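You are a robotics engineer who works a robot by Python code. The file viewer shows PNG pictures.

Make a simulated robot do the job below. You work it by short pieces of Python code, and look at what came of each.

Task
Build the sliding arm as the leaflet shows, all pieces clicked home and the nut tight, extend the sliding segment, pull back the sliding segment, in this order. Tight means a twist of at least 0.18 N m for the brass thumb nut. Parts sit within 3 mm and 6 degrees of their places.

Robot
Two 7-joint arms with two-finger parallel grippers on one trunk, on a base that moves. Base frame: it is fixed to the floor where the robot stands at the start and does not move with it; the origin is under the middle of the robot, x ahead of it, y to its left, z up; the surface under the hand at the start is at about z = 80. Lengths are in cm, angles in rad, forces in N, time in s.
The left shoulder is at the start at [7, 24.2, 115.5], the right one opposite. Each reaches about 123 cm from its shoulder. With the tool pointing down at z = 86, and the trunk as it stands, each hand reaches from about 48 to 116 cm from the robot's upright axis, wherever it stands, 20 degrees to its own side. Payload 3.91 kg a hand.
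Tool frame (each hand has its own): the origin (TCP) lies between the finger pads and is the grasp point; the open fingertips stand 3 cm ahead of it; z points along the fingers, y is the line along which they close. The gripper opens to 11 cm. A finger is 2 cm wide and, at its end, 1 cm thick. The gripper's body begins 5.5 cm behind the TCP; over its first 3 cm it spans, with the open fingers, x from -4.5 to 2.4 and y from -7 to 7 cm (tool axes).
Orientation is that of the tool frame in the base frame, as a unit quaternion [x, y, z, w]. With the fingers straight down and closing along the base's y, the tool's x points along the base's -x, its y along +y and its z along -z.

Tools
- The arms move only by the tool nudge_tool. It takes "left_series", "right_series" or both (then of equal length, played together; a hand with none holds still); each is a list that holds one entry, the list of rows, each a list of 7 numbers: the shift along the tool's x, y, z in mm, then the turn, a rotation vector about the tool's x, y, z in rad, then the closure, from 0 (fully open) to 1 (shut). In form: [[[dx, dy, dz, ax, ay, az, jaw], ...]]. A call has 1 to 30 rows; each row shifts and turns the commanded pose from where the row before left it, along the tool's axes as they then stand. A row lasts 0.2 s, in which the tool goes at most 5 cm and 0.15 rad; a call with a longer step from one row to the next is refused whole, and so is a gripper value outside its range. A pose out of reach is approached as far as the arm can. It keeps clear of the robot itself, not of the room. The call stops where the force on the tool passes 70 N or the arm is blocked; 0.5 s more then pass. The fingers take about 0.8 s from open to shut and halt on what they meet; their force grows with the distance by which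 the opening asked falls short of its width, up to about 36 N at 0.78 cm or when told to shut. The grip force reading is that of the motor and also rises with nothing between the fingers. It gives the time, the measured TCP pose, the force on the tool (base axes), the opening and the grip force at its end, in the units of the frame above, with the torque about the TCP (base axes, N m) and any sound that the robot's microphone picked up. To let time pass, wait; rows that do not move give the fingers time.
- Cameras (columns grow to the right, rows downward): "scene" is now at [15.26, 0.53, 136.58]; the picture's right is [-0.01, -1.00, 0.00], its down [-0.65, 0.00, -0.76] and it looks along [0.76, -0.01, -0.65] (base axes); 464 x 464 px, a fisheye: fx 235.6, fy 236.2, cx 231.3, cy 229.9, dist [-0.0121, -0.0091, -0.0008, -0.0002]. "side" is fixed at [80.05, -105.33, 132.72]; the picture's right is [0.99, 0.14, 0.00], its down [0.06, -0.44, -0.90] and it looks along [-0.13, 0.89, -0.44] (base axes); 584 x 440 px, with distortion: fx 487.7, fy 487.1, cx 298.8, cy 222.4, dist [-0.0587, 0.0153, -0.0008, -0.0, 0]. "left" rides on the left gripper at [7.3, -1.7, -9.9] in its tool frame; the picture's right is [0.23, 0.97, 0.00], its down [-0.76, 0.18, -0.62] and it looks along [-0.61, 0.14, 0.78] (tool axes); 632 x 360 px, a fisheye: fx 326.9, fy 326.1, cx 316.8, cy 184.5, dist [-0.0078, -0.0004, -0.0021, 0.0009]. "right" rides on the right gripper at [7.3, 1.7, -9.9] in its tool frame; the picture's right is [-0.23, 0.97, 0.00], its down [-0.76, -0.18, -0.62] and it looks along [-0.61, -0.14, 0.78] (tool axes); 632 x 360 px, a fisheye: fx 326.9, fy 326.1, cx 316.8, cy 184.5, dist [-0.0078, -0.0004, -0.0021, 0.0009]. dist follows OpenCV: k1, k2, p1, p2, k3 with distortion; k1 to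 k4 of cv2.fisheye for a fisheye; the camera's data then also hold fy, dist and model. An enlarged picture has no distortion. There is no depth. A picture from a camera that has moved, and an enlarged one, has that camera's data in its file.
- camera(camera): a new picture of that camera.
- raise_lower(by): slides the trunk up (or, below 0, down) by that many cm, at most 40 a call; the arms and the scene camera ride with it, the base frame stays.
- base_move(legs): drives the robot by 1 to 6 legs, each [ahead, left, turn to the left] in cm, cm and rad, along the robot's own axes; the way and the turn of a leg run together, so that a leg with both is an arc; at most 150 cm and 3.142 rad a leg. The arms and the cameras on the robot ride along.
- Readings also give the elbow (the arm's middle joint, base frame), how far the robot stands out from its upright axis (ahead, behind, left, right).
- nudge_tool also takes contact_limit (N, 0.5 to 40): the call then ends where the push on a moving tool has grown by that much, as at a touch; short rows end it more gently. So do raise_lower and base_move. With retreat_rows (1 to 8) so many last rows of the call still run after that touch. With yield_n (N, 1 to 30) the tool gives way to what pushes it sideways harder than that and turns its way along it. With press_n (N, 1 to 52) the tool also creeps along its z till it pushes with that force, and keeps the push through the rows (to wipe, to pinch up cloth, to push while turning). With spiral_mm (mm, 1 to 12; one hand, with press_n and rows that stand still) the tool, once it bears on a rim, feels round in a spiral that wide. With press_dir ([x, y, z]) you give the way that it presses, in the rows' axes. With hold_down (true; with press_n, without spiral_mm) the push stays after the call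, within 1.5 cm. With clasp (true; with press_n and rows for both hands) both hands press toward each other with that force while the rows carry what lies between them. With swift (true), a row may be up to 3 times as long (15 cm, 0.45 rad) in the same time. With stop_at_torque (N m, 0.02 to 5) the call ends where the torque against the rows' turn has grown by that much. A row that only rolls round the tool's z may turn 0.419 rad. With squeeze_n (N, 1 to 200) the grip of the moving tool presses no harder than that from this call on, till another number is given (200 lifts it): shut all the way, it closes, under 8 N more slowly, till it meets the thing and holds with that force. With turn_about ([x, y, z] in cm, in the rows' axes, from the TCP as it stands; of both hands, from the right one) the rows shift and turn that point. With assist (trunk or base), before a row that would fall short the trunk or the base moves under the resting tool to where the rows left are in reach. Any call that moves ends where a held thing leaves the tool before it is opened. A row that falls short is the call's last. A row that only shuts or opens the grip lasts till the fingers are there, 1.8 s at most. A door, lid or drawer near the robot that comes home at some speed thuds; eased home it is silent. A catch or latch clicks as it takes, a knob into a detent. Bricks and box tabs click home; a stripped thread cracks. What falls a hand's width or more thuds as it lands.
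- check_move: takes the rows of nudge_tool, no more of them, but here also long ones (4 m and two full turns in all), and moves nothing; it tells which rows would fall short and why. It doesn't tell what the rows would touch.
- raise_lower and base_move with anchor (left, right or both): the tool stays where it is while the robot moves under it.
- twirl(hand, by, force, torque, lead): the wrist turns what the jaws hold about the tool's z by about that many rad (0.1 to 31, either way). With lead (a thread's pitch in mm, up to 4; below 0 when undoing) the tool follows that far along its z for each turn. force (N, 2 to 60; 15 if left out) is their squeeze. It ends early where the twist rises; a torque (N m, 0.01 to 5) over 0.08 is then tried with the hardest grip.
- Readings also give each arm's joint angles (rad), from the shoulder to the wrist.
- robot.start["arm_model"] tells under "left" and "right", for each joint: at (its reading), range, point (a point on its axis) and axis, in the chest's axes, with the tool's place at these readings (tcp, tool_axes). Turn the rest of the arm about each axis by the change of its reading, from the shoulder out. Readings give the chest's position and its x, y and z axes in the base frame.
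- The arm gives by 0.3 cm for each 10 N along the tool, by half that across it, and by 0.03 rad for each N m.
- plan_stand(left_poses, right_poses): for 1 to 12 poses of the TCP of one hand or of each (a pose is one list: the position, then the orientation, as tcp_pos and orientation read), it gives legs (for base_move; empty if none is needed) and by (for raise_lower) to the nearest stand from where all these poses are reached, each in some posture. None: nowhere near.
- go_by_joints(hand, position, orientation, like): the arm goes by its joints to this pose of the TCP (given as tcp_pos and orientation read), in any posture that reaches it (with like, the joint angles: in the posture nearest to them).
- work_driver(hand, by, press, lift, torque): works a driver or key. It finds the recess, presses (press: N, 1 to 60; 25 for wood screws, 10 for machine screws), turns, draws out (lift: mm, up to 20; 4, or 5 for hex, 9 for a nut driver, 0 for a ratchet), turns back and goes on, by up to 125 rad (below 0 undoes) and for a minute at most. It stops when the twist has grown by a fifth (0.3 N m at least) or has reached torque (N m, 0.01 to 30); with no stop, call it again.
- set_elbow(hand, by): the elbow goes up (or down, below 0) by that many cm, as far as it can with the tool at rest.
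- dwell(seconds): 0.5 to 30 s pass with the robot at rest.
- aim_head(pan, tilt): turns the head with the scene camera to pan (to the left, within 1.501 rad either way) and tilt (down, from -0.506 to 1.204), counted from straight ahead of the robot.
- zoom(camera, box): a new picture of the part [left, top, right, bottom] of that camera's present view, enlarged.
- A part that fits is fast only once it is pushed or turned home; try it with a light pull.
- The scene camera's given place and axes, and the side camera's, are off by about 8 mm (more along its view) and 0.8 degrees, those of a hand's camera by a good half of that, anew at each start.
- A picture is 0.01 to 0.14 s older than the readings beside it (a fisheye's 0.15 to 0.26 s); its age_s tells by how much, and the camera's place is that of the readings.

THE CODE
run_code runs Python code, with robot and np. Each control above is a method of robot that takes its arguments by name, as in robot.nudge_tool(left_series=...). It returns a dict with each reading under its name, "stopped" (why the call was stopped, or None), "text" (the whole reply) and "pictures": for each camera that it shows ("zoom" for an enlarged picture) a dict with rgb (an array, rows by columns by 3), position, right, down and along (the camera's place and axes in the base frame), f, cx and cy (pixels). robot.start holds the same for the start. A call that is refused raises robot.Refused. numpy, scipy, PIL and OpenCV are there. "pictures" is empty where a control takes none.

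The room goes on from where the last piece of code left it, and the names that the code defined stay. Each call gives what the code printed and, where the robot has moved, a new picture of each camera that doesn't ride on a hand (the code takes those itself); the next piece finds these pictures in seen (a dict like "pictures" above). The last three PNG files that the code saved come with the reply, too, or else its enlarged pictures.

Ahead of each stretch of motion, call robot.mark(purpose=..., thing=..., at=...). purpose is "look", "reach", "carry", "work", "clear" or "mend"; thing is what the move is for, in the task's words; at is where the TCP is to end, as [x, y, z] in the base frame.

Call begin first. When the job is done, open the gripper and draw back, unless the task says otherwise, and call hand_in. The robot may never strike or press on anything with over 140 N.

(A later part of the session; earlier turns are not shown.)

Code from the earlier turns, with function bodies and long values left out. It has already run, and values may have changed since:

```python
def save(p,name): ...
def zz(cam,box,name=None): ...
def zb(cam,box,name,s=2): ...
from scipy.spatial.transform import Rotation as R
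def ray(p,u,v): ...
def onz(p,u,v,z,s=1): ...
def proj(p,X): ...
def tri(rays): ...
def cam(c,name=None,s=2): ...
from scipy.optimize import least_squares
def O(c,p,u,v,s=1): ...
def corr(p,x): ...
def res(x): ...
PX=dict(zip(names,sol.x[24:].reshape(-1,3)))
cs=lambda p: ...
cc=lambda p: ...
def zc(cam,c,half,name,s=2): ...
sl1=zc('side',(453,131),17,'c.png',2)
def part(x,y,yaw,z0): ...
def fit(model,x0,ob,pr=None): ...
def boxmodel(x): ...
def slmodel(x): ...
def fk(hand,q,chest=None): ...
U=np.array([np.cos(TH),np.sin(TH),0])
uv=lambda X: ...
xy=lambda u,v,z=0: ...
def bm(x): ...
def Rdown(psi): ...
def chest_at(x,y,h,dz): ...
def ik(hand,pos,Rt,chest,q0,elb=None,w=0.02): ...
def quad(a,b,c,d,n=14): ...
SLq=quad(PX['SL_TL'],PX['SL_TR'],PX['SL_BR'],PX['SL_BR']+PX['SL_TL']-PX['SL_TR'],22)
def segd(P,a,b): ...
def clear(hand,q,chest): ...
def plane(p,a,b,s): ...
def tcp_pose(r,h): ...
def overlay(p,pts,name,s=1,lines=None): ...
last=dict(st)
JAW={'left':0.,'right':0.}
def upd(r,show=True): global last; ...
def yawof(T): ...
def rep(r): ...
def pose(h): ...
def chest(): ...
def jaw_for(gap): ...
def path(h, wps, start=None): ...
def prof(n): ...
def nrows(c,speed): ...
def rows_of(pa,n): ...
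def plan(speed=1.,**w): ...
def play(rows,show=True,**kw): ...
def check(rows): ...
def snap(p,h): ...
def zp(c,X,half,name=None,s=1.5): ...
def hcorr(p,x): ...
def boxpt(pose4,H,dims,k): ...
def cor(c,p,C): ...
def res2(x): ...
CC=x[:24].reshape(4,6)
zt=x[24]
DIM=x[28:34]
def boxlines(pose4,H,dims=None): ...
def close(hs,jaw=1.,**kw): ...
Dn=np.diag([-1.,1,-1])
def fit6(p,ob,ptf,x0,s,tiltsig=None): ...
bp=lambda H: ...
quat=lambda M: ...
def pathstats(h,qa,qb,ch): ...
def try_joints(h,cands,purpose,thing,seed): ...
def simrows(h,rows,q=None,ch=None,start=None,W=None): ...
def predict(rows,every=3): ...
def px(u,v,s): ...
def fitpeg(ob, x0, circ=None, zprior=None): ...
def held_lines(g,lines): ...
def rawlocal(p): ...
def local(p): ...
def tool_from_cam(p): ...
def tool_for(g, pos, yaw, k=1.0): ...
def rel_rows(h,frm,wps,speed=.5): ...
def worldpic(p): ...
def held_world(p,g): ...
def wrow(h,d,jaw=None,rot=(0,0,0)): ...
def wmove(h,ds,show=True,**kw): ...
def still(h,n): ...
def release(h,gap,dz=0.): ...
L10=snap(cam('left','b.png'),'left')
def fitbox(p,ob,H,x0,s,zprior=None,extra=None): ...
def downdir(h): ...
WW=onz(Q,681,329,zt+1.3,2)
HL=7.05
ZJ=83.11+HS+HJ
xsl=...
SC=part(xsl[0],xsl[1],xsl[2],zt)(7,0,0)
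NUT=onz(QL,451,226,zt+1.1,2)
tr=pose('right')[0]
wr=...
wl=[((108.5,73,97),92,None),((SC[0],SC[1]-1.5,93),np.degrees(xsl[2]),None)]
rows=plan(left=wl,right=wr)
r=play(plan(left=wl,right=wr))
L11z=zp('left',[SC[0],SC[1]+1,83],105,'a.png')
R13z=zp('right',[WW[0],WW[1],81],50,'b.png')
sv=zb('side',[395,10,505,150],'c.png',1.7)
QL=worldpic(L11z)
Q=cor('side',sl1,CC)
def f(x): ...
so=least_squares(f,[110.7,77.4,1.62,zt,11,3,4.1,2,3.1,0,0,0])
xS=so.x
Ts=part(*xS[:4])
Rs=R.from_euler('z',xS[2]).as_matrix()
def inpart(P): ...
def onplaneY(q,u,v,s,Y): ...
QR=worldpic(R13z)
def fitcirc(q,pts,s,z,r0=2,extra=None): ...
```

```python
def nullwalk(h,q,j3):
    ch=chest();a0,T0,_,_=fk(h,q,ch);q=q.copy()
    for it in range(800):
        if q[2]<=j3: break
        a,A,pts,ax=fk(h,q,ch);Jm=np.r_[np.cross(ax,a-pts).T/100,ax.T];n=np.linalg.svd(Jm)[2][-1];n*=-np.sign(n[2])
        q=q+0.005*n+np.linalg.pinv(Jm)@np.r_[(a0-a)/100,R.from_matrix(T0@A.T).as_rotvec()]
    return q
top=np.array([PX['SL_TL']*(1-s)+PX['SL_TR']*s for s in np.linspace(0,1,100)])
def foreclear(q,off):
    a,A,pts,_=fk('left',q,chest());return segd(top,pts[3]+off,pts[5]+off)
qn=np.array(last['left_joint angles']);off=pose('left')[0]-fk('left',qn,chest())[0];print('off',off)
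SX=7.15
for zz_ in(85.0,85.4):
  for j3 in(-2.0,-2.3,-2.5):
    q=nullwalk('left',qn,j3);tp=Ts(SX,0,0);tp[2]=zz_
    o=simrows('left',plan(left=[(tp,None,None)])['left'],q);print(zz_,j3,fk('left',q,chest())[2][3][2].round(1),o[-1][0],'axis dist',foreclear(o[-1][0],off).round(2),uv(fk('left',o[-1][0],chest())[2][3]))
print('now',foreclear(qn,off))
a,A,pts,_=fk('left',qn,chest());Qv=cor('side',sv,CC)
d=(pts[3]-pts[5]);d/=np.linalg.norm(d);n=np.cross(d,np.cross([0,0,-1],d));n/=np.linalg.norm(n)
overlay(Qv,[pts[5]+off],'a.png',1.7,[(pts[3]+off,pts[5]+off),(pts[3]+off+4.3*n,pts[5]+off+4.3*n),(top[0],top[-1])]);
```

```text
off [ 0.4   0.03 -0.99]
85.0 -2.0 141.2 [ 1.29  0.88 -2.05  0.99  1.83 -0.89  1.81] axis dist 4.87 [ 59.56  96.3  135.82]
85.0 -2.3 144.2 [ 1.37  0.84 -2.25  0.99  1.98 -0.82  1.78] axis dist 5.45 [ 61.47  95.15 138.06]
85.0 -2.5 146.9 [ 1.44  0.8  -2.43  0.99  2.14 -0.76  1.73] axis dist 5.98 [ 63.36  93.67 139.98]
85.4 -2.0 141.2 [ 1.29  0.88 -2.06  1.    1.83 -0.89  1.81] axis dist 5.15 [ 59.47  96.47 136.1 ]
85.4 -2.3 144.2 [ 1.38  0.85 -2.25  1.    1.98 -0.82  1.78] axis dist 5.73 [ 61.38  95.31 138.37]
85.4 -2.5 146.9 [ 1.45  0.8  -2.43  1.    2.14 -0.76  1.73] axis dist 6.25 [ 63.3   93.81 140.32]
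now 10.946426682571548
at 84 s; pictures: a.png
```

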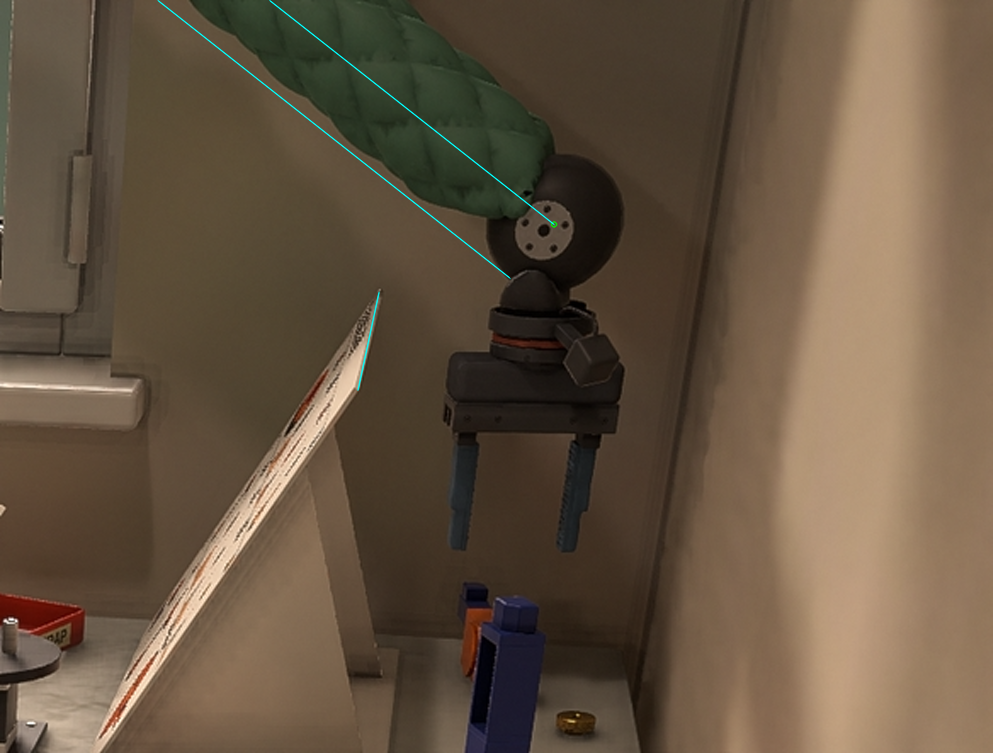

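```python
tpl=Ts(SX,0,5.05);WW=np.array([48.13,-55.42,zt]);tpr=WW+[0,0,3.35]
robot.mark(purpose='reach',thing='slider and wide weight',at=[float(v) for v in tpl])
fl,fr=tool_from_cam(L11z),tool_from_cam(R13z)
r=upd(robot.set_elbow(hand='left',by=6))
pas={'left':path('left',[(tpl+[0,0,4],np.degrees(xS[2]),None),(tpl,None,jaw_for(5.4))],fl),'right':path('right',[(tpr+[0,0,3],-90,None),(tpr,None,jaw_for(5.6))],fr)}
rows={h:rows_of(pas[h],6) for h in pas}
r=play(rows)
qn=np.array(last['left_joint angles']);print(foreclear(qn,pose('left')[0]-fk('left',qn,chest())[0]))
t,T=pose('left');L12z=zp('left',t+T@[0,0,2],120,'a.png');t,T=pose('right');R14z=zp('right',t+T@[0,0,2.5],85,'b.png');sv=zb('side',[395,10,505,150],'c.png',1.7)
```

```text
t 85.5 stopped: None
  left [110.4   82.41  93.1 ] yaw 92.4 lean [-0.    0.16] gap 6.45 grip 0.1 F [-0.9, -0.1, 0.4] T [0.01, 0.02, 0.01] 
     q [ 1.62  0.83 -2.52  1.16  2.08 -0.77  1.84] elb uv [ 62.  96. 147.]
  right [ 48.24 -55.52  89.6 ] yaw -89.7 lean [-0.16  0.32] gap 6.51 grip 0.1 F [-0.4, -0.3, 0.1] T [0.0, -0.01, -0.01] 
     q [ 1.12  1.66 -2.    1.65 -1.59  0.69 -1.71] elb uv [ 22. -45. 148.]
t 87.6 stopped: None
  left [110.48  84.46  84.93] yaw 92.6 lean [0.16 0.17] gap 5.45 grip 0.1 F [-0.2, -0.5, 0.0] T [-0.02, 0.0, 0.01] 
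     q [ 1.33  0.86 -2.16  1.    1.9  -0.84  1.81] elb uv [ 61.  96. 137.]
  right [ 48.25 -55.35  83.74] yaw -89.7 lean [ 0.08 -0.08] gap 5.57 grip 0.1 F [0.6, 0.5, 0.1] T [-0.02, 0.0, 0.0] 
     q [ 1.06  1.57 -2.04  1.57 -1.57  0.58 -1.7 ] elb uv [ 26. -45. 144.]
  * left joints allow a turn about the tool's z of [4.712, -1.222]
  * right joints allow a turn about the tool's z of [4.712, -1.222]
5.128017706442339
at 88 s; pictures: scene, side, a.png, b.png, c.png
```

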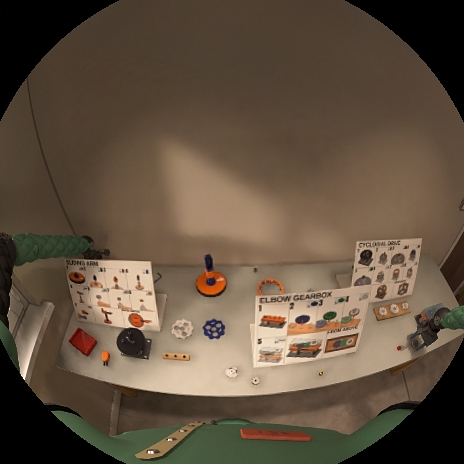

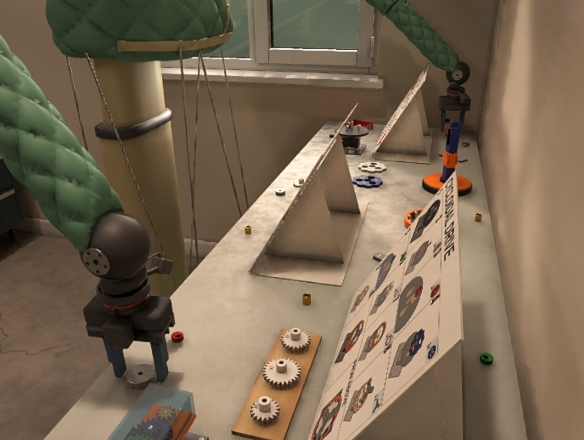

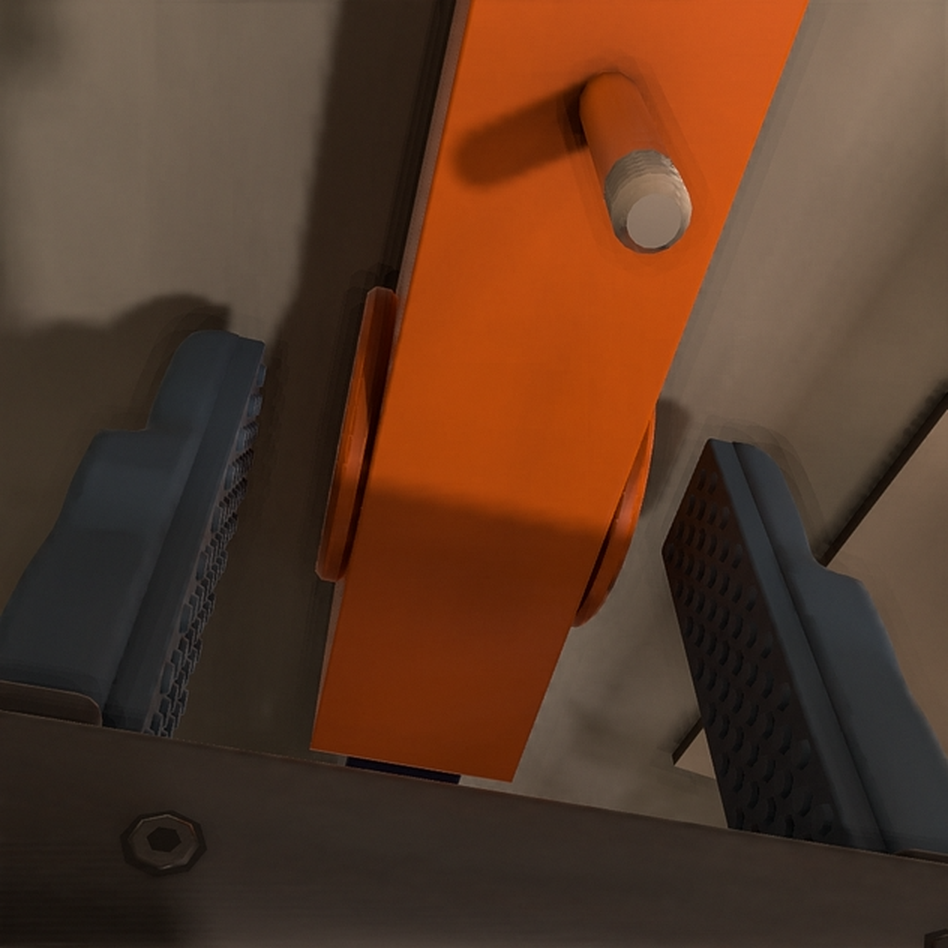

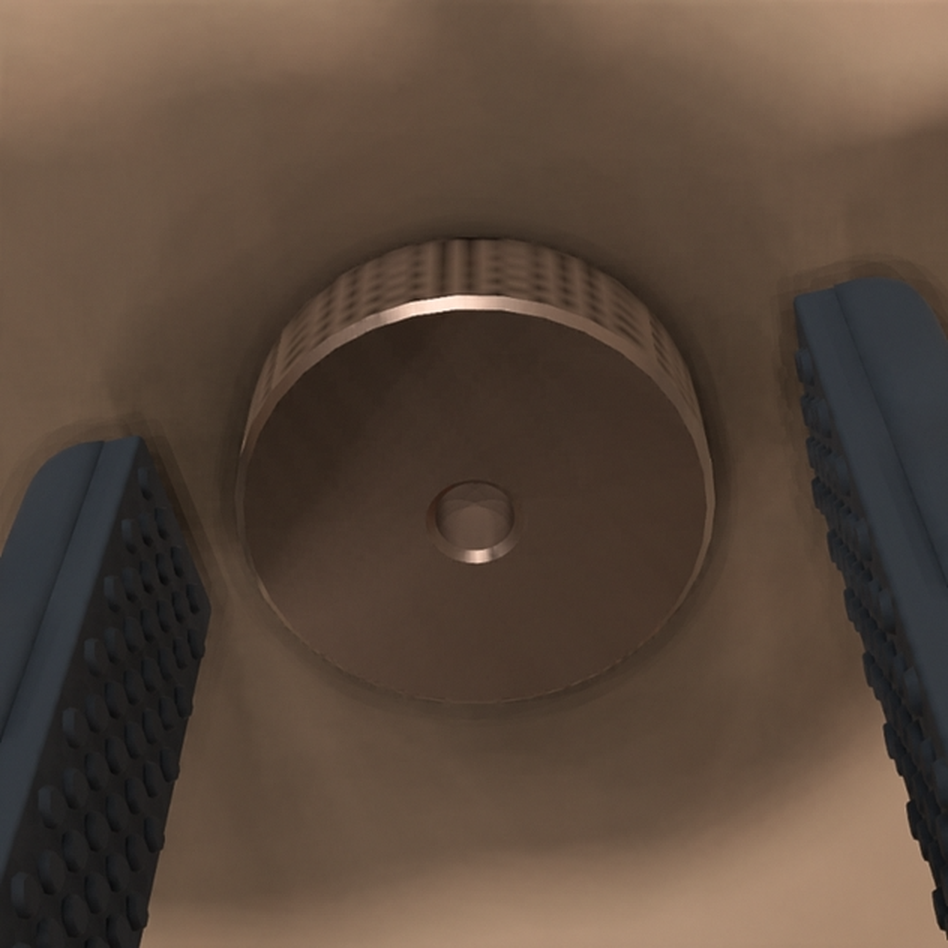

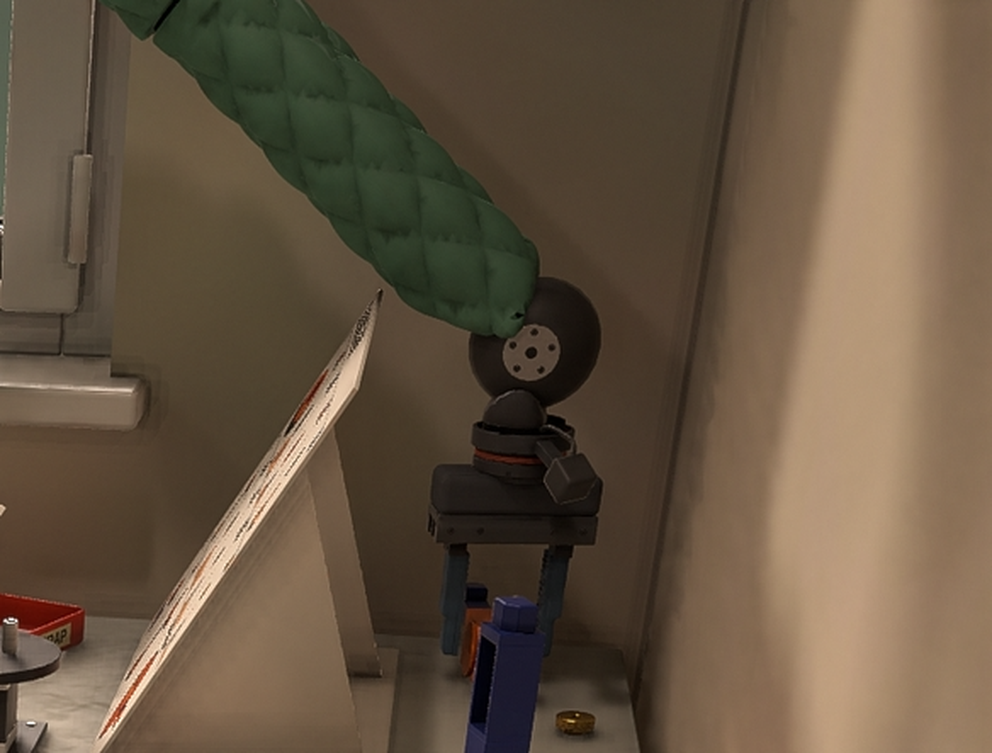

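```python
LB,WS,HSL,STX,STH=xS[4:9]
def slp(k): return np.array(k,float)-[SX,0,0]
g=fit6(L12z,[((LB,-WS/2,HSL),310,749),((LB,WS/2,HSL),513,781),((STX,0,HSL+STH),652,221),((STX,0,HSL),609,101)],slp,[0,0,-5,0,0,0],1.5,0.003)
def fitdisc(q,top,bot,hole,s,r,th,x0,ch=.06):
    # top: outer rim points (chamfer's foot); bot: lower rim points; hole: centre of the top face
    def f(x):
        res=[np.linalg.norm(onz(q,u,v,x[2]+th-ch,s)[:2]-x[:2])-r for u,v in top]+[np.linalg.norm(onz(q,u,v,x[2]+.03,s)[:2]-x[:2])-r for u,v in bot]
        if hole: res+=list(onz(q,*hole,x[2]+th,s)[:2]-x[:2])
        return res
    so=least_squares(f,x0);print('disc',so.x,'max res',np.abs(so.fun).max().round(3));return so.x
for th in(1.2,1.3): gw=fitdisc(local(R14z),[(236,495),(470,294),(715,500),(475,704),(325,340),(630,342)],[(472,237),(370,262),(575,263)],(476,521),1.5,2.03,th,[0,0,-3.4])
```

```text
fit pos [-0.01  0.03 -4.95] rot deg [-0.05  0.18 -0.06] rms mm 0.06
disc [-0.   -0.15 -3.22] max res 0.04
disc [ 0.04 -0.16 -3.38] max res 0.059
at 88 s; pictures: none, as the robot has not moved
```

```python
r=upd(robot.nudge_tool(left_series=[[[0,.3,0,0,0,0,jaw_for(4.8)],[0,0,0,0,0,0,1]]],right_series=[[[0,-1.5,0,0,0,0,jaw_for(5)],[0,0,0,0,0,0,1]]]))
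JAW.update(left=1.,right=1.)
t,T=pose('left');L13z=zp('left',t+T@[.6,0,2],135,'a.png')
tl=pose('left')[0]
ZL=ZJ+HL+.1
print('long post top',ZL)
TOP=np.array([102.35,29.2,ZL]);YAW=-76.9
```

```text
t 88.6 stopped: None
  left [110.37  84.33  85.05] yaw 92.5 lean [-0.    0.16] gap 3.71 grip 36.1 F [-0.1, -0.4, 0.7] T [-0.04, -0.06, -0.05] 
     q [ 1.33  0.86 -2.16  1.    1.9  -0.84  1.81] elb uv [ 60.  96. 137.]
  right [ 48.09 -55.45  83.72] yaw -89.7 lean [0. 0.] gap 4.12 grip 36.1 F [-0.7, -0.4, 0.1] T [0.04, 0.02, 0.0] 
     q [ 1.06  1.57 -2.04  1.57 -1.57  0.59 -1.71] elb uv [ 26. -45. 145.]
  * left joints allow a turn about the tool's z of [4.712, -1.222]
  * right joints allow a turn about the tool's z of [4.712, -1.222]
Traceback (most recent call last):
  File "code63", line 4, in <module>
    t,T=pose('left');L13z=zp('left',t+T@[.6,0,2],135,'a.png')
                          ~~^^^^^^^^^^^^^^^^^^^^^^^^^^^^^^^^^
  File "code15", line 4, in zp
    p=zz(c,[float(u[0]-half),float(u[1]-half),float(u[0]+half),float(u[1]+half)])
  File "code1", line 7, in zz
    r=robot.zoom(camera=cam,box=box)
Refused: -2.122583638833305 is not a number from 0 to 360
at 89 s; pictures: scene, side
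```

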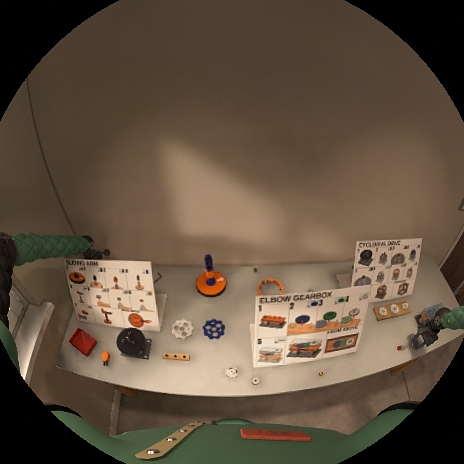

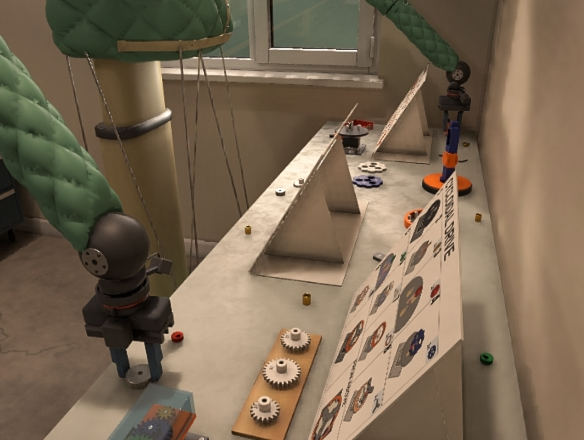

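```python
ZL=ZJ+HL+.1;TOP=np.array([102.35,29.2,ZL]);YAW=-76.9
Yd=np.array([-np.sin(np.radians(YAW)),np.cos(np.radians(YAW)),0]);Xd=np.array([np.cos(np.radians(YAW)),np.sin(np.radians(YAW)),0])
tl=pose('left')[0];tr=pose('right')[0]
endl=TOP-5.3*Yd+[0,0,1.35+1.8+4.95]
wl=[(tl+[0,-.5,7],None,None),(xy(99,80,103),88,None),(xy(96,64,114),55,None),(xy(93,52,115),-7,None),(xy(92.5,43,111),-55,None),(endl,YAW,None)]
wr=[(tr+[0,0,6],None,None),((54,-40,104),-90,None),((68,-14,116),-85,None),((80,2,120),-80,None)]
rows=plan(left=wl,right=wr);print(endl,len(rows['left']),check(rows));predict(rows,4)
t,T=pose('left');mx=0;mn=99
for rw in rows['left']:
    t=t+T@np.array(rw[:3])/10;T=T@R.from_rotvec(rw[3:6]).as_matrix()
    P=np.array([t+T@Dn@np.array([a,b,c]) for a in np.linspace(-7.3,11.8,8) for b in(-1.5,1.5) for c in(-5,-1)]+[t+T@np.array([a,b,-7]) for a in(-4.5,2.4) for b in(-7,7)]+[t+T@[10,-2,-10]])
    mx=max(mx,(P@U).max());mn=min(mn,min(np.linalg.norm(SLq-p,axis=1).min() for p in P))
print('max u',mx,'leaflet',mn)
```

```text
[ 97.19  28.   106.03] 30 every row is in reach
left 1 [ 1.42  0.91 -2.17  1.09  1.86 -0.89  1.85] err 0.0 {'fore': 5.6, 'upper': 38.8, 'tool': 4.1, 'elb': array([ 59.,  97., 140.])}
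left 5 [ 1.63  0.93 -2.22  1.42  1.73 -0.99  2.1 ] err 0.0 {'fore': 14.0, 'upper': 44.8, 'tool': 4.0, 'elb': array([ 59.,  98., 148.])}
left 9 [ 1.78  0.88 -2.19  1.66  1.68 -1.1   2.04] err 0.0 {'fore': 22.0, 'upper': 48.5, 'tool': 7.8, 'elb': array([ 61.,  96., 153.])}
left 13 [ 1.81  0.8  -2.15  1.77  1.67 -1.13  1.69] err 0.0 {'fore': 24.9, 'upper': 49.0, 'tool': 9.8, 'elb': array([ 64.,  93., 155.])}
left 17 [ 1.8   0.74 -2.13  1.81  1.65 -1.14  1.26] err 0.0 {'fore': 25.8, 'upper': 48.4, 'tool': 10.9, 'elb': array([ 66.,  91., 156.])}
left 21 [ 1.77  0.67 -2.1   1.82  1.64 -1.14  0.82] err 0.0 {'fore': 26.9, 'upper': 46.9, 'tool': 13.1, 'elb': array([ 68.,  88., 155.])}
left 25 [ 1.72  0.57 -2.09  1.78  1.61 -1.12  0.36] err 0.0 {'fore': 26.5, 'upper': 43.9, 'tool': 15.0, 'elb': array([ 71.,  83., 153.])}
left 29 [ 1.65  0.49 -2.09  1.71  1.58 -1.08 -0.02] err 0.0 {'fore': 24.0, 'upper': 40.1, 'tool': 16.3, 'elb': array([ 74.,  79., 150.])}
right 1 [ 1.09  1.62 -2.    1.62 -1.6   0.66 -1.69] err 0.0 {'fore': 32.1, 'upper': 58.4, 'tool': 26.8, 'elb': array([ 24., -46., 146.])}
right 5 [ 1.15  1.76 -1.88  1.83 -1.71  0.86 -1.58] err 0.0 {'fore': 30.5, 'upper': 58.5, 'tool': 24.3, 'elb': array([ 17., -46., 149.])}
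right 9 [ 1.19  1.78 -1.79  2.04 -1.8   1.01 -1.37] err 0.0 {'fore': 24.8, 'upper': 58.5, 'tool': 17.0, 'elb': array([ 17., -45., 149.])}
right 13 [ 1.23  1.72 -1.72  2.2  -1.83  1.16 -1.18] err 0.0 {'fore': 22.1, 'upper': 58.5, 'tool': 10.8, 'elb': array([ 20., -46., 148.])}
right 17 [ 1.29  1.58 -1.66  2.3  -1.83  1.3  -1.  ] err 0.0 {'fore': 22.9, 'upper': 57.2, 'tool': 8.7, 'elb': array([ 27., -46., 146.])}
right 21 [ 1.34  1.38 -1.61  2.32 -1.79  1.41 -0.82] err 0.0 {'fore': 25.0, 'upper': 51.0, 'tool': 9.7, 'elb': array([ 38., -44., 144.])}
right 25 [ 1.38  1.14 -1.58  2.26 -1.75  1.49 -0.7 ] err 0.0 {'fore': 27.2, 'upper': 42.7, 'tool': 11.5, 'elb': array([ 50., -39., 142.])}
right 29 [ 1.41  0.96 -1.56  2.17 -1.72  1.53 -0.66] err 0.0 {'fore': 29.0, 'upper': 36.5, 'tool': 13.6, 'elb': array([ 58., -34., 142.])}
max u 106.8105589064366 leaflet 3.98589059785989
at 89 s; pictures: scene, side
```

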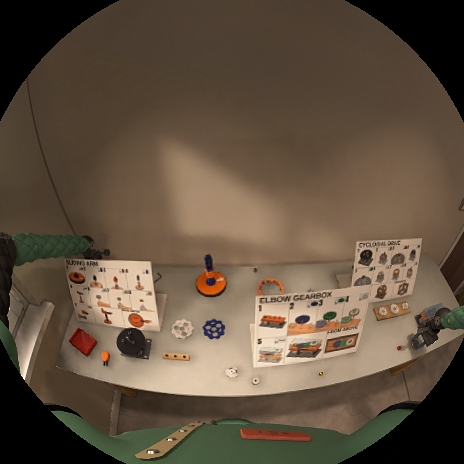

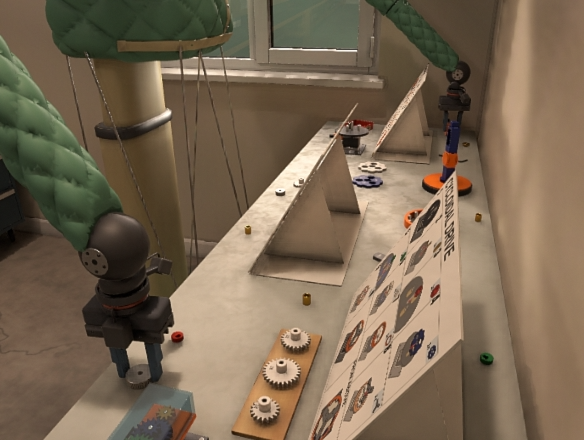

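```python
robot.mark(purpose='carry',thing='slider (and wide weight)',at=[float(v) for v in endl])
r=play(rows)
L14z=zp('left',TOP+[0,0,0],50,'a.png');L14y=snap(zb('left',[200,0,470,270],'b.png',1.5),'left');sv=zp('side',TOP+[-1,0,4],36,'c.png',1.8)
```

```text
t 95.5 stopped: None
  left [ 97.07  28.42 106.  ] yaw -76.9 lean [ 0.43 -0.2 ] gap 3.71 grip 35.9 F [-0.2, 0.2, -1.7] T [-0.01, 0.03, 0.02] 
     q [ 1.63  0.51 -2.06  1.74  1.52 -1.1   0.01] elb uv [ 73.  81. 148.]
  right [ 80.06   2.15 119.88] yaw -80.2 lean [0. 0.] gap 4.11 grip 36.0 F [-0.7, -0.5, -0.9] T [0.02, 0.01, 0.02] 
     q [ 1.44  0.97 -1.58  2.19 -1.71  1.51 -0.64] elb uv [ 57. -34. 143.]
  * left joints allow a turn about the tool's z of [2.967, -2.967]
  * right joints allow a turn about the tool's z of [3.665, -2.269]
at 96 s; pictures: scene, side, a.png, b.png, c.png
```

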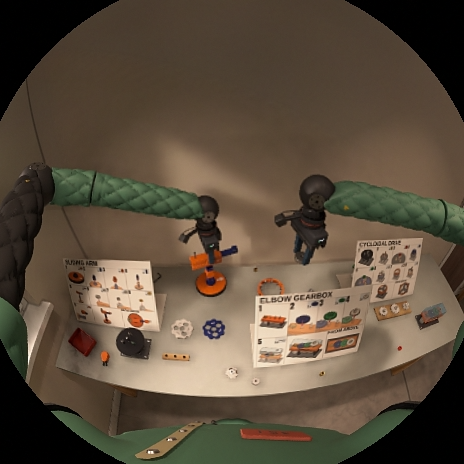

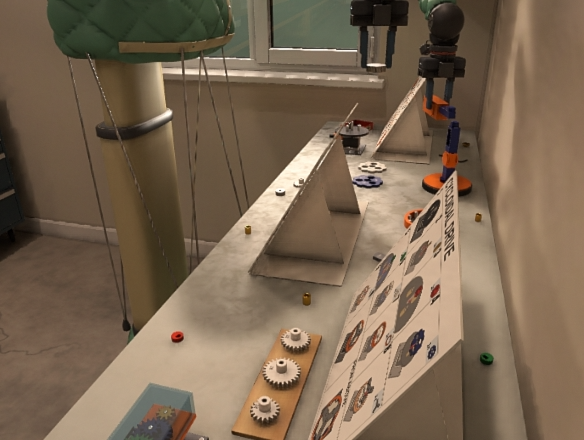

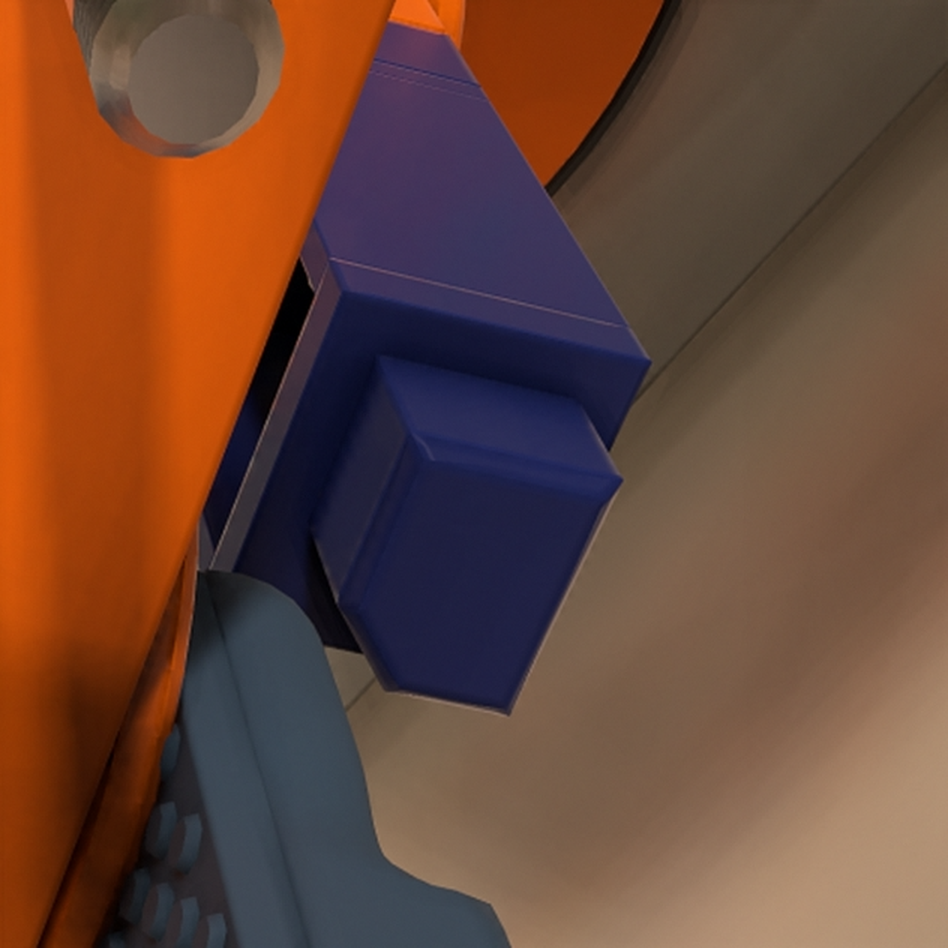

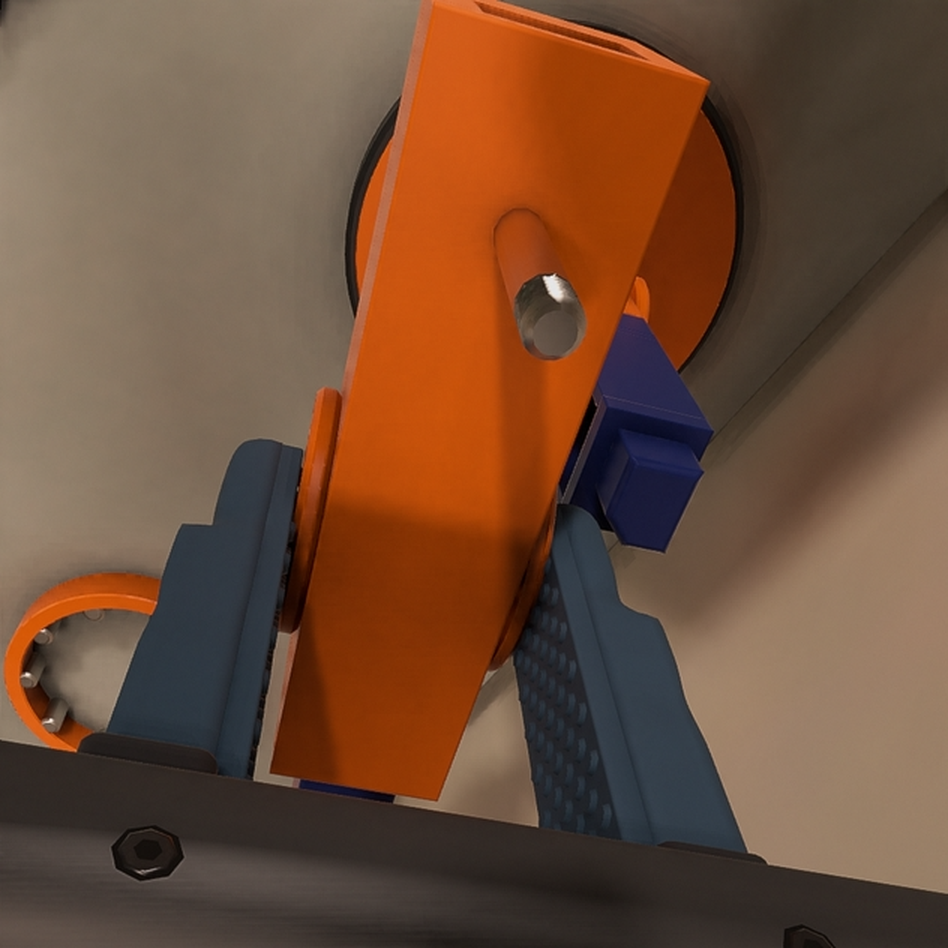

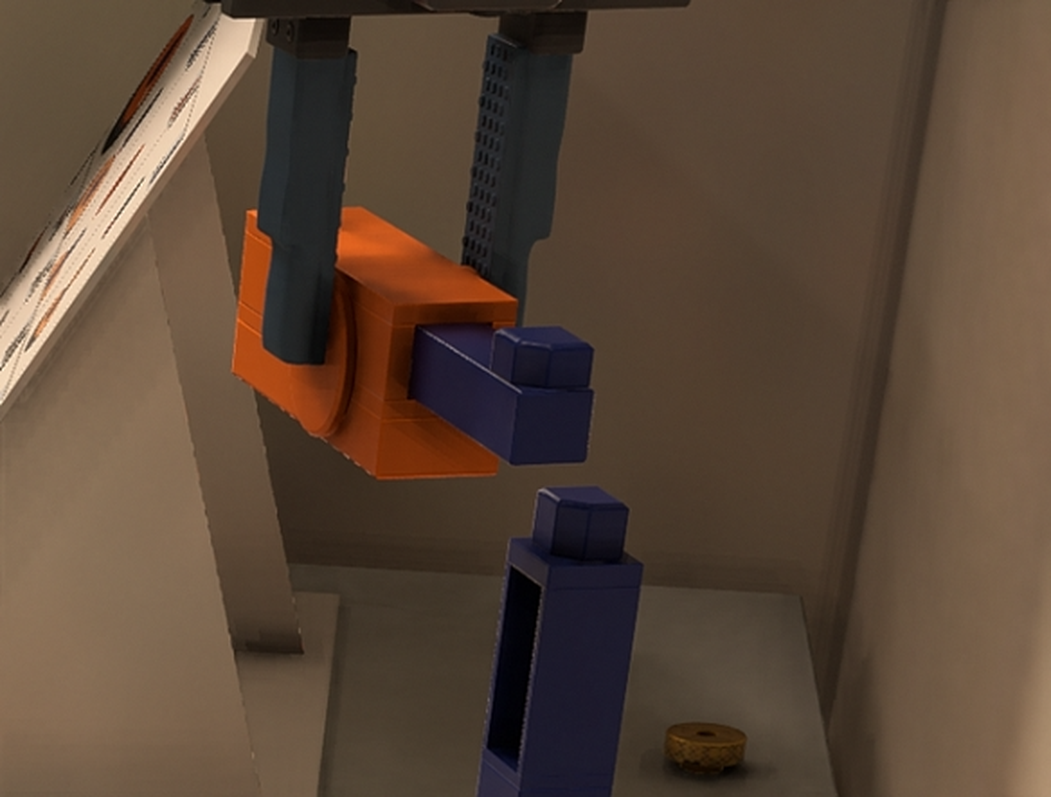

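```python
gSl=fit6(L14y,[((0,-WS/2,HSL),434,5),((0,WS/2,HSL),711,82),((LB,-WS/2,HSL),271,773),((LB,WS/2,HSL),439,800),((STX,0,HSL+STH),553,332),((STX,0,HSL),519,232)],slp,[0,0,-5,0,0,0],1.5,0.02)
bpL=lambda k:boxpt([0,0,0,0],HL,[*DIM[:5],.02],k)
Q=worldpic(L14z)
obt=[(Q,tuple(bpL(k)),u,v,1.5,.015) for k,u,v in[(('b',-1,-1,1),342,291),(('b',-1,1,1),652,360),(('p',-1,-1,0),381,355),(('p',-1,1,0),574,398),(('p',-1,-1,1),412,433),(('p',-1,1,1),623,481),(('p',1,1,1),510,715),(('b',-1,1,0),445,34)]]
xp=fitpeg(obt,[102.3,29.2,-1.34,90.9]);xp=fitpeg(obt,[102.3,29.2,-1.34,90.9],None,(90.85,.1))
print(held_world(L14z,gSl))
# disc centre from this picture
q=local(L14y);Rg=R.from_rotvec(gSl[3:]).as_matrix();Xs=[]
for u,v in[(327,388),(287,632),(497,672)]:
    o,d=ray(q,*px(u,v,1.5));o=Rg.T@(o-gSl[:3]);d=Rg.T@d;P=o+d*(HSL/2-o[2])/d[2];Xs.append((P[0],np.hypot(1,d[0]/d[2])));print(P,d[0]/d[2])
rr_=(Xs[1][0]-Xs[0][0])/(Xs[1][1]+Xs[0][1]);print('disc r',rr_,'centre rel. to SX',Xs[0][0]+rr_*Xs[0][1])
```

```text
fit pos [ 0.06  0.05 -5.04] rot deg [ 0.11 -0.02 -0.09] rms mm 0.10
fit [102.32  29.24  90.83] yaw -76.67 [] rms 1.13
fit [102.32  29.25  90.84] yaw -76.67 [] rms 1.11
(array([ 97.12,  28.49, 100.77]), np.float64(-77.02130382319253), array([-0.49,  0.14]))
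[-2.12 -1.77  2.08] -0.41464922161370615
[ 2.5  -1.64  2.08] -0.7543994058826612
[2.52 2.28 2.08] -0.7555964897893346
disc r 1.976240471420218 centre rel. to SX 0.024094986970309762
at 96 s; pictures: none, as the robot has not moved
```

```python
tp,TT=tool_for(gSl,[xp[0],xp[1],xp[3]+HL+1.35+.6],xp[2],1.)
robot.mark(purpose='carry',thing='slider',at=[float(v) for v in tp])
frm=tool_from_cam(L14z)
r=play(rel_rows('left',frm,[(tp+[-1.2,-.25,.6],None,None),(tp,TT,None)],.35))
sv=zp('side',TOP+[0,0,2],26,'a.png',1.8);sc=zp('scene',TOP+[0,0,2],26,'b.png',2.2);L15y=snap(zb('left',[200,0,470,270],'c.png',1.5),'left')
```

```text
t 97.0 stopped: None
  left [102.26  29.08 105.  ] yaw -76.4 lean [-0.39 -0.13] gap 3.71 grip 36.0 F [0.3, 0.4, -1.0] T [-0.03, 0.0, -0.01] 
     q [ 1.61  0.49 -2.05  1.6   1.59 -1.11 -0.1 ] elb uv [ 74.  80. 147.]
  right [ 80.16   2.14 120.  ] yaw -80.2 lean [0. 0.] gap 4.11 grip 35.8 F [0.5, 0.7, -1.5] T [0.01, 0.01, 0.0] 
     q [ 1.44  0.97 -1.58  2.19 -1.71  1.52 -0.64] elb uv [ 57. -33. 143.]
  * left joints allow a turn about the tool's z of [2.793, -3.142]
at 97 s; pictures: scene, side, a.png, b.png, c.png
```

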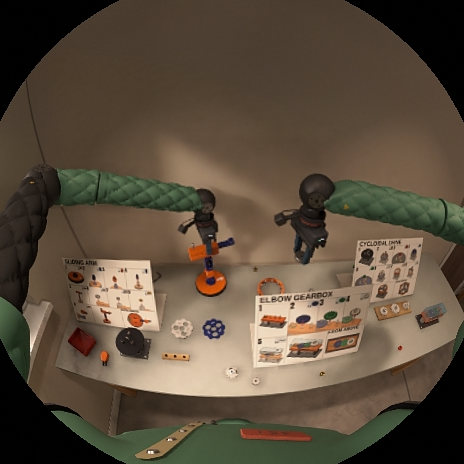

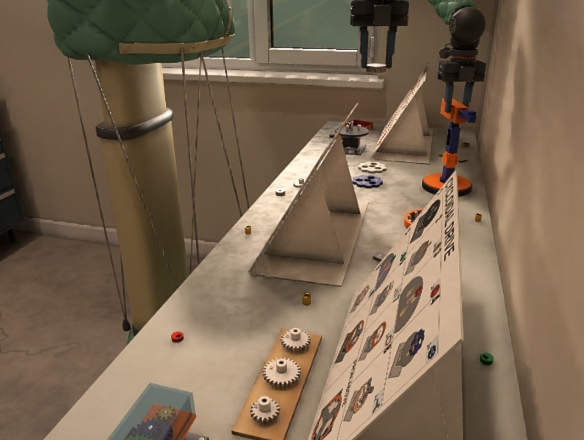

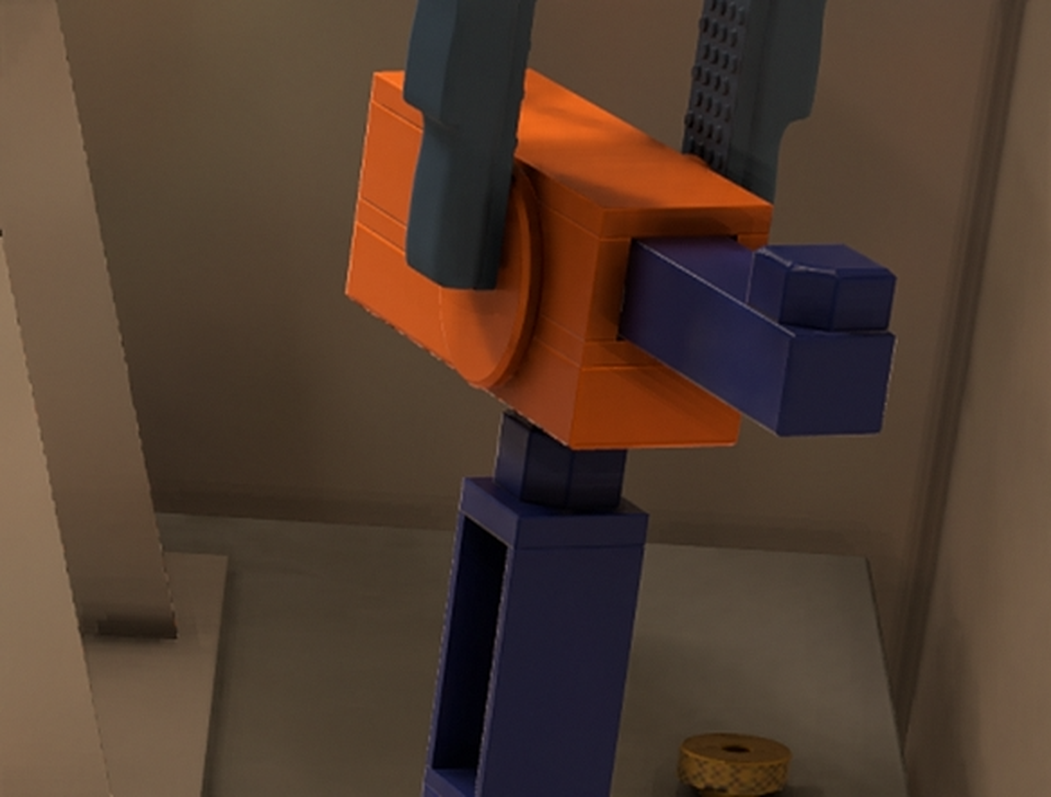

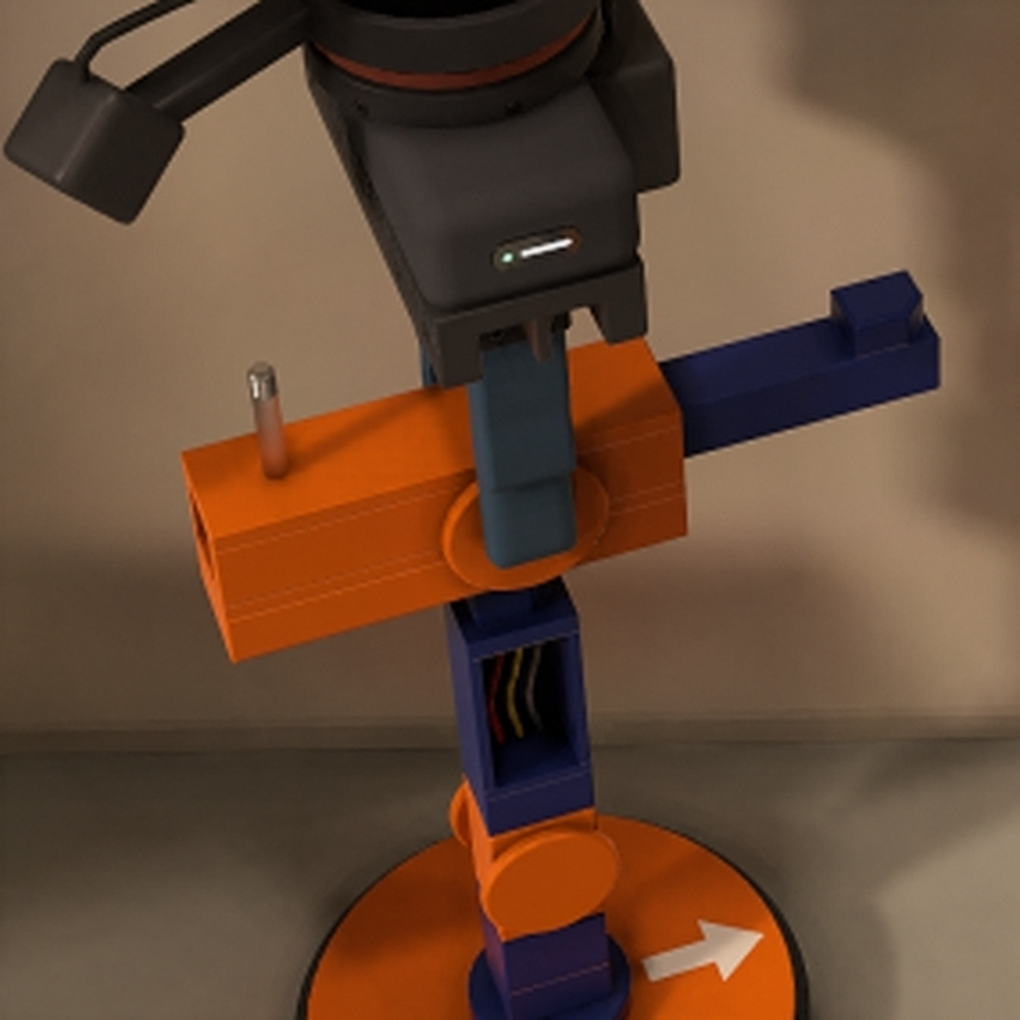

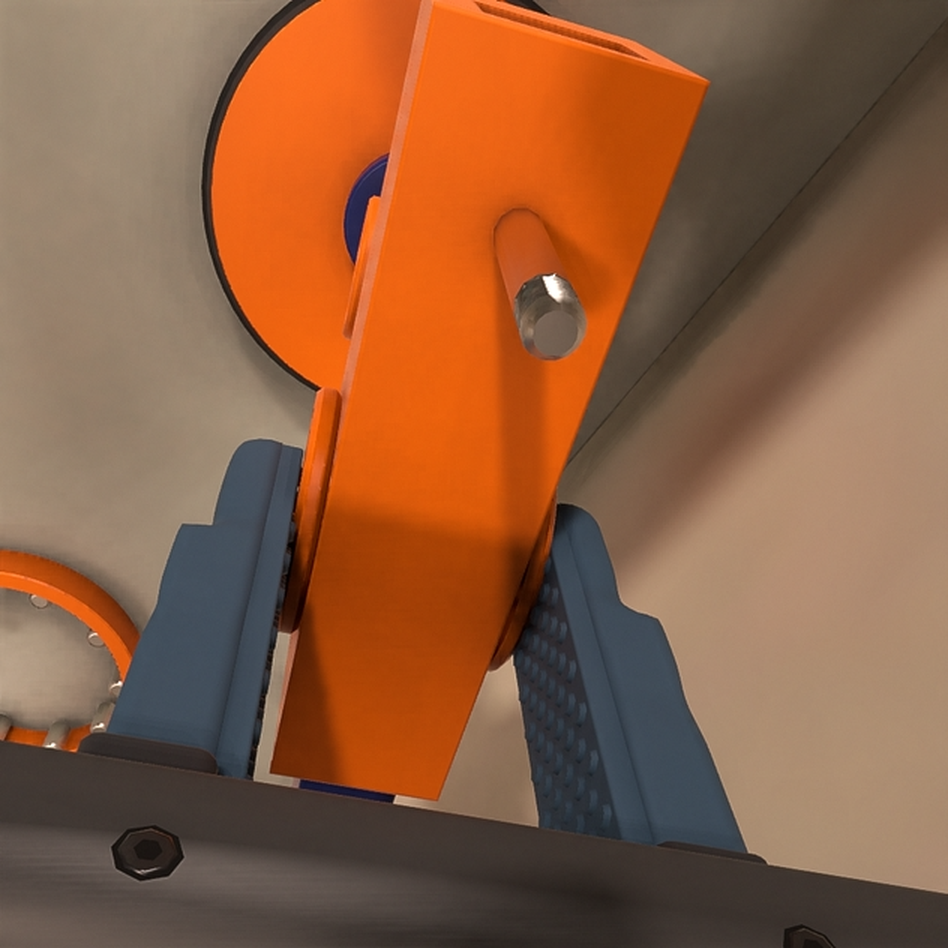

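```python
Qs=cor('side',sv,CC);Qc=cor('scene',sc,CC)
sob=[(0,(LB,-WS/2,0),569,449),(0,(LB,WS/2,0),736,446),(0,(LB,-WS/2,HSL),603,208),(0,(LB,WS/2,HSL),773,205),(0,(0,-WS/2,0),346,293),(0,(0,-WS/2,HSL),374,73),
 (1,(0,-WS/2,0),235,661),(1,(LB,-WS/2,0),687,533),(1,(0,-WS/2,HSL),214,535),(1,(LB,-WS/2,HSL),682,407),(1,(0,WS/2,HSL),182,453),(1,(LB,WS/2,HSL),643,338)]
tob=[(0,(-1.39,-1.19,HL),464,478),(0,(1.39,-1.19,HL),519,517),(0,(1.39,1.19,HL),648,514),(1,(-1.39,-1.19,HL),467,645),(1,(1.39,-1.19,HL),579,614),(1,(-1.39,-1.19,0),491,835),(1,(1.39,-1.19,0),595,806)]
def f(x):
    A=part(*x[:4]);Bp=part(102.32,29.25,np.radians(-76.7),90.85);r=[]
    for obs_,P in((sob,lambda k:A(*slp(k))),(tob,lambda k:Bp(*k))):
        for c,k,u,v in obs_:
            o,d=ray((Qs,Qc)[c],*px(u,v,(1.8,2.2)[c]));r+=list(np.cross(P(k)+x[4+3*c:7+3*c]-o,d)/.03)
    return np.r_[r,x[4:]/1.5]
so=least_squares(f,[102.3,29.2,-1.34,99.9,0,0,0,0,0,0]);xf=so.x;print(xf,np.degrees(xf[2]),np.sqrt(np.mean(so.fun**2)))
print('offset peg-slider',np.array([102.32,29.25])-xf[:2],'gap',xf[3]-90.85-HL-1.35)
A=part(*xf[:4]);Ra=R.from_euler('z',xf[2]).as_matrix()
def tri2(a,b):
    o1,d1=ray(Qs,*px(*a,1.8));o2,d2=ray(Qc,*px(*b,2.2));X,e=tri([(o1-xf[4:7],d1),(o2-xf[7:10],d2)]);return Ra.T@(X-A(0,0,0)),e
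print('tip bottom -Y',tri2((778,436),(940,387)),'tip top -Y',tri2((794,331),(940,337)),'peg rear base',tri2((748,303),(851,352)),'peg rear top',tri2((754,254),(846,322)))
```

```text
[102.3   29.01  -1.34  99.9   -0.29  -1.17   0.34  -0.28   0.31   0.21] -76.98048045549784 1.3919669857744863
offset peg-slider [0.02 0.24] gap 0.6455229360911034
tip bottom -Y (array([10.71, -0.8 ,  1.89]), [0.02, 0.02]) tip top -Y (array([10.71, -0.8 ,  3.59]), [0.0, 0.0]) peg rear base (array([ 8.51, -0.61,  3.59]), [0.08, 0.08]) peg rear top (array([ 8.43, -0.54,  4.43]), [0.15, 0.15])
at 97 s; pictures: none, as the robot has not moved
```

```python
robot.mark(purpose='work',thing='slider',at=[102.3,29.25,103.])
wmove('left',[((0.02,.19,-.3),None,(0,0,0)),(0,0,-.15)],False)
r=play(still('left',5),press_n=20,spiral_mm=4,press_dir=downdir('left'))
sv=zp('side',TOP+[0,0,2],26,'a.png',1.8);sc=zp('scene',TOP+[0,0,2],26,'b.png',2.2)
```

```text
t 101.5 stopped: stopped in row 5 (left hand): it sank and bears again, or is held from two sides; the commanded pose is now the measured one
  left [102.49  29.27 103.07] yaw -76.4 lean [-0.55 -0.15] gap 3.71 grip 35.9 F [-3.1, 0.2, 3.2] T [-0.03, -0.02, 0.0] 
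     q [ 1.57  0.48 -2.04  1.58  1.57 -1.1  -0.11] elb uv [ 73.  79. 146.]
  right [ 80.14   2.11 120.02] yaw -80.2 lean [0. 0.] gap 4.11 grip 36.1 F [-0.7, 0.5, -1.9] T [0.0, 0.02, 0.02] 
     q [ 1.44  0.97 -1.58  2.19 -1.71  1.52 -0.64] elb uv [ 57. -33. 143.]
  * left_mean force [-0.22, 0.07, 4.98]
  * right_mean force [0.05, -0.07, -1.32]
  * left joints allow a turn about the tool's z of [2.793, -3.142]
  * the left tool went since the first touch [0.07, -0.02, -0.08]
  * heard snap
  * stopped in row 5 (left hand) it sank and bears again, or is held from two sides; the commanded pose is now the measured one
at 102 s; pictures: scene, side, a.png, b.png
```

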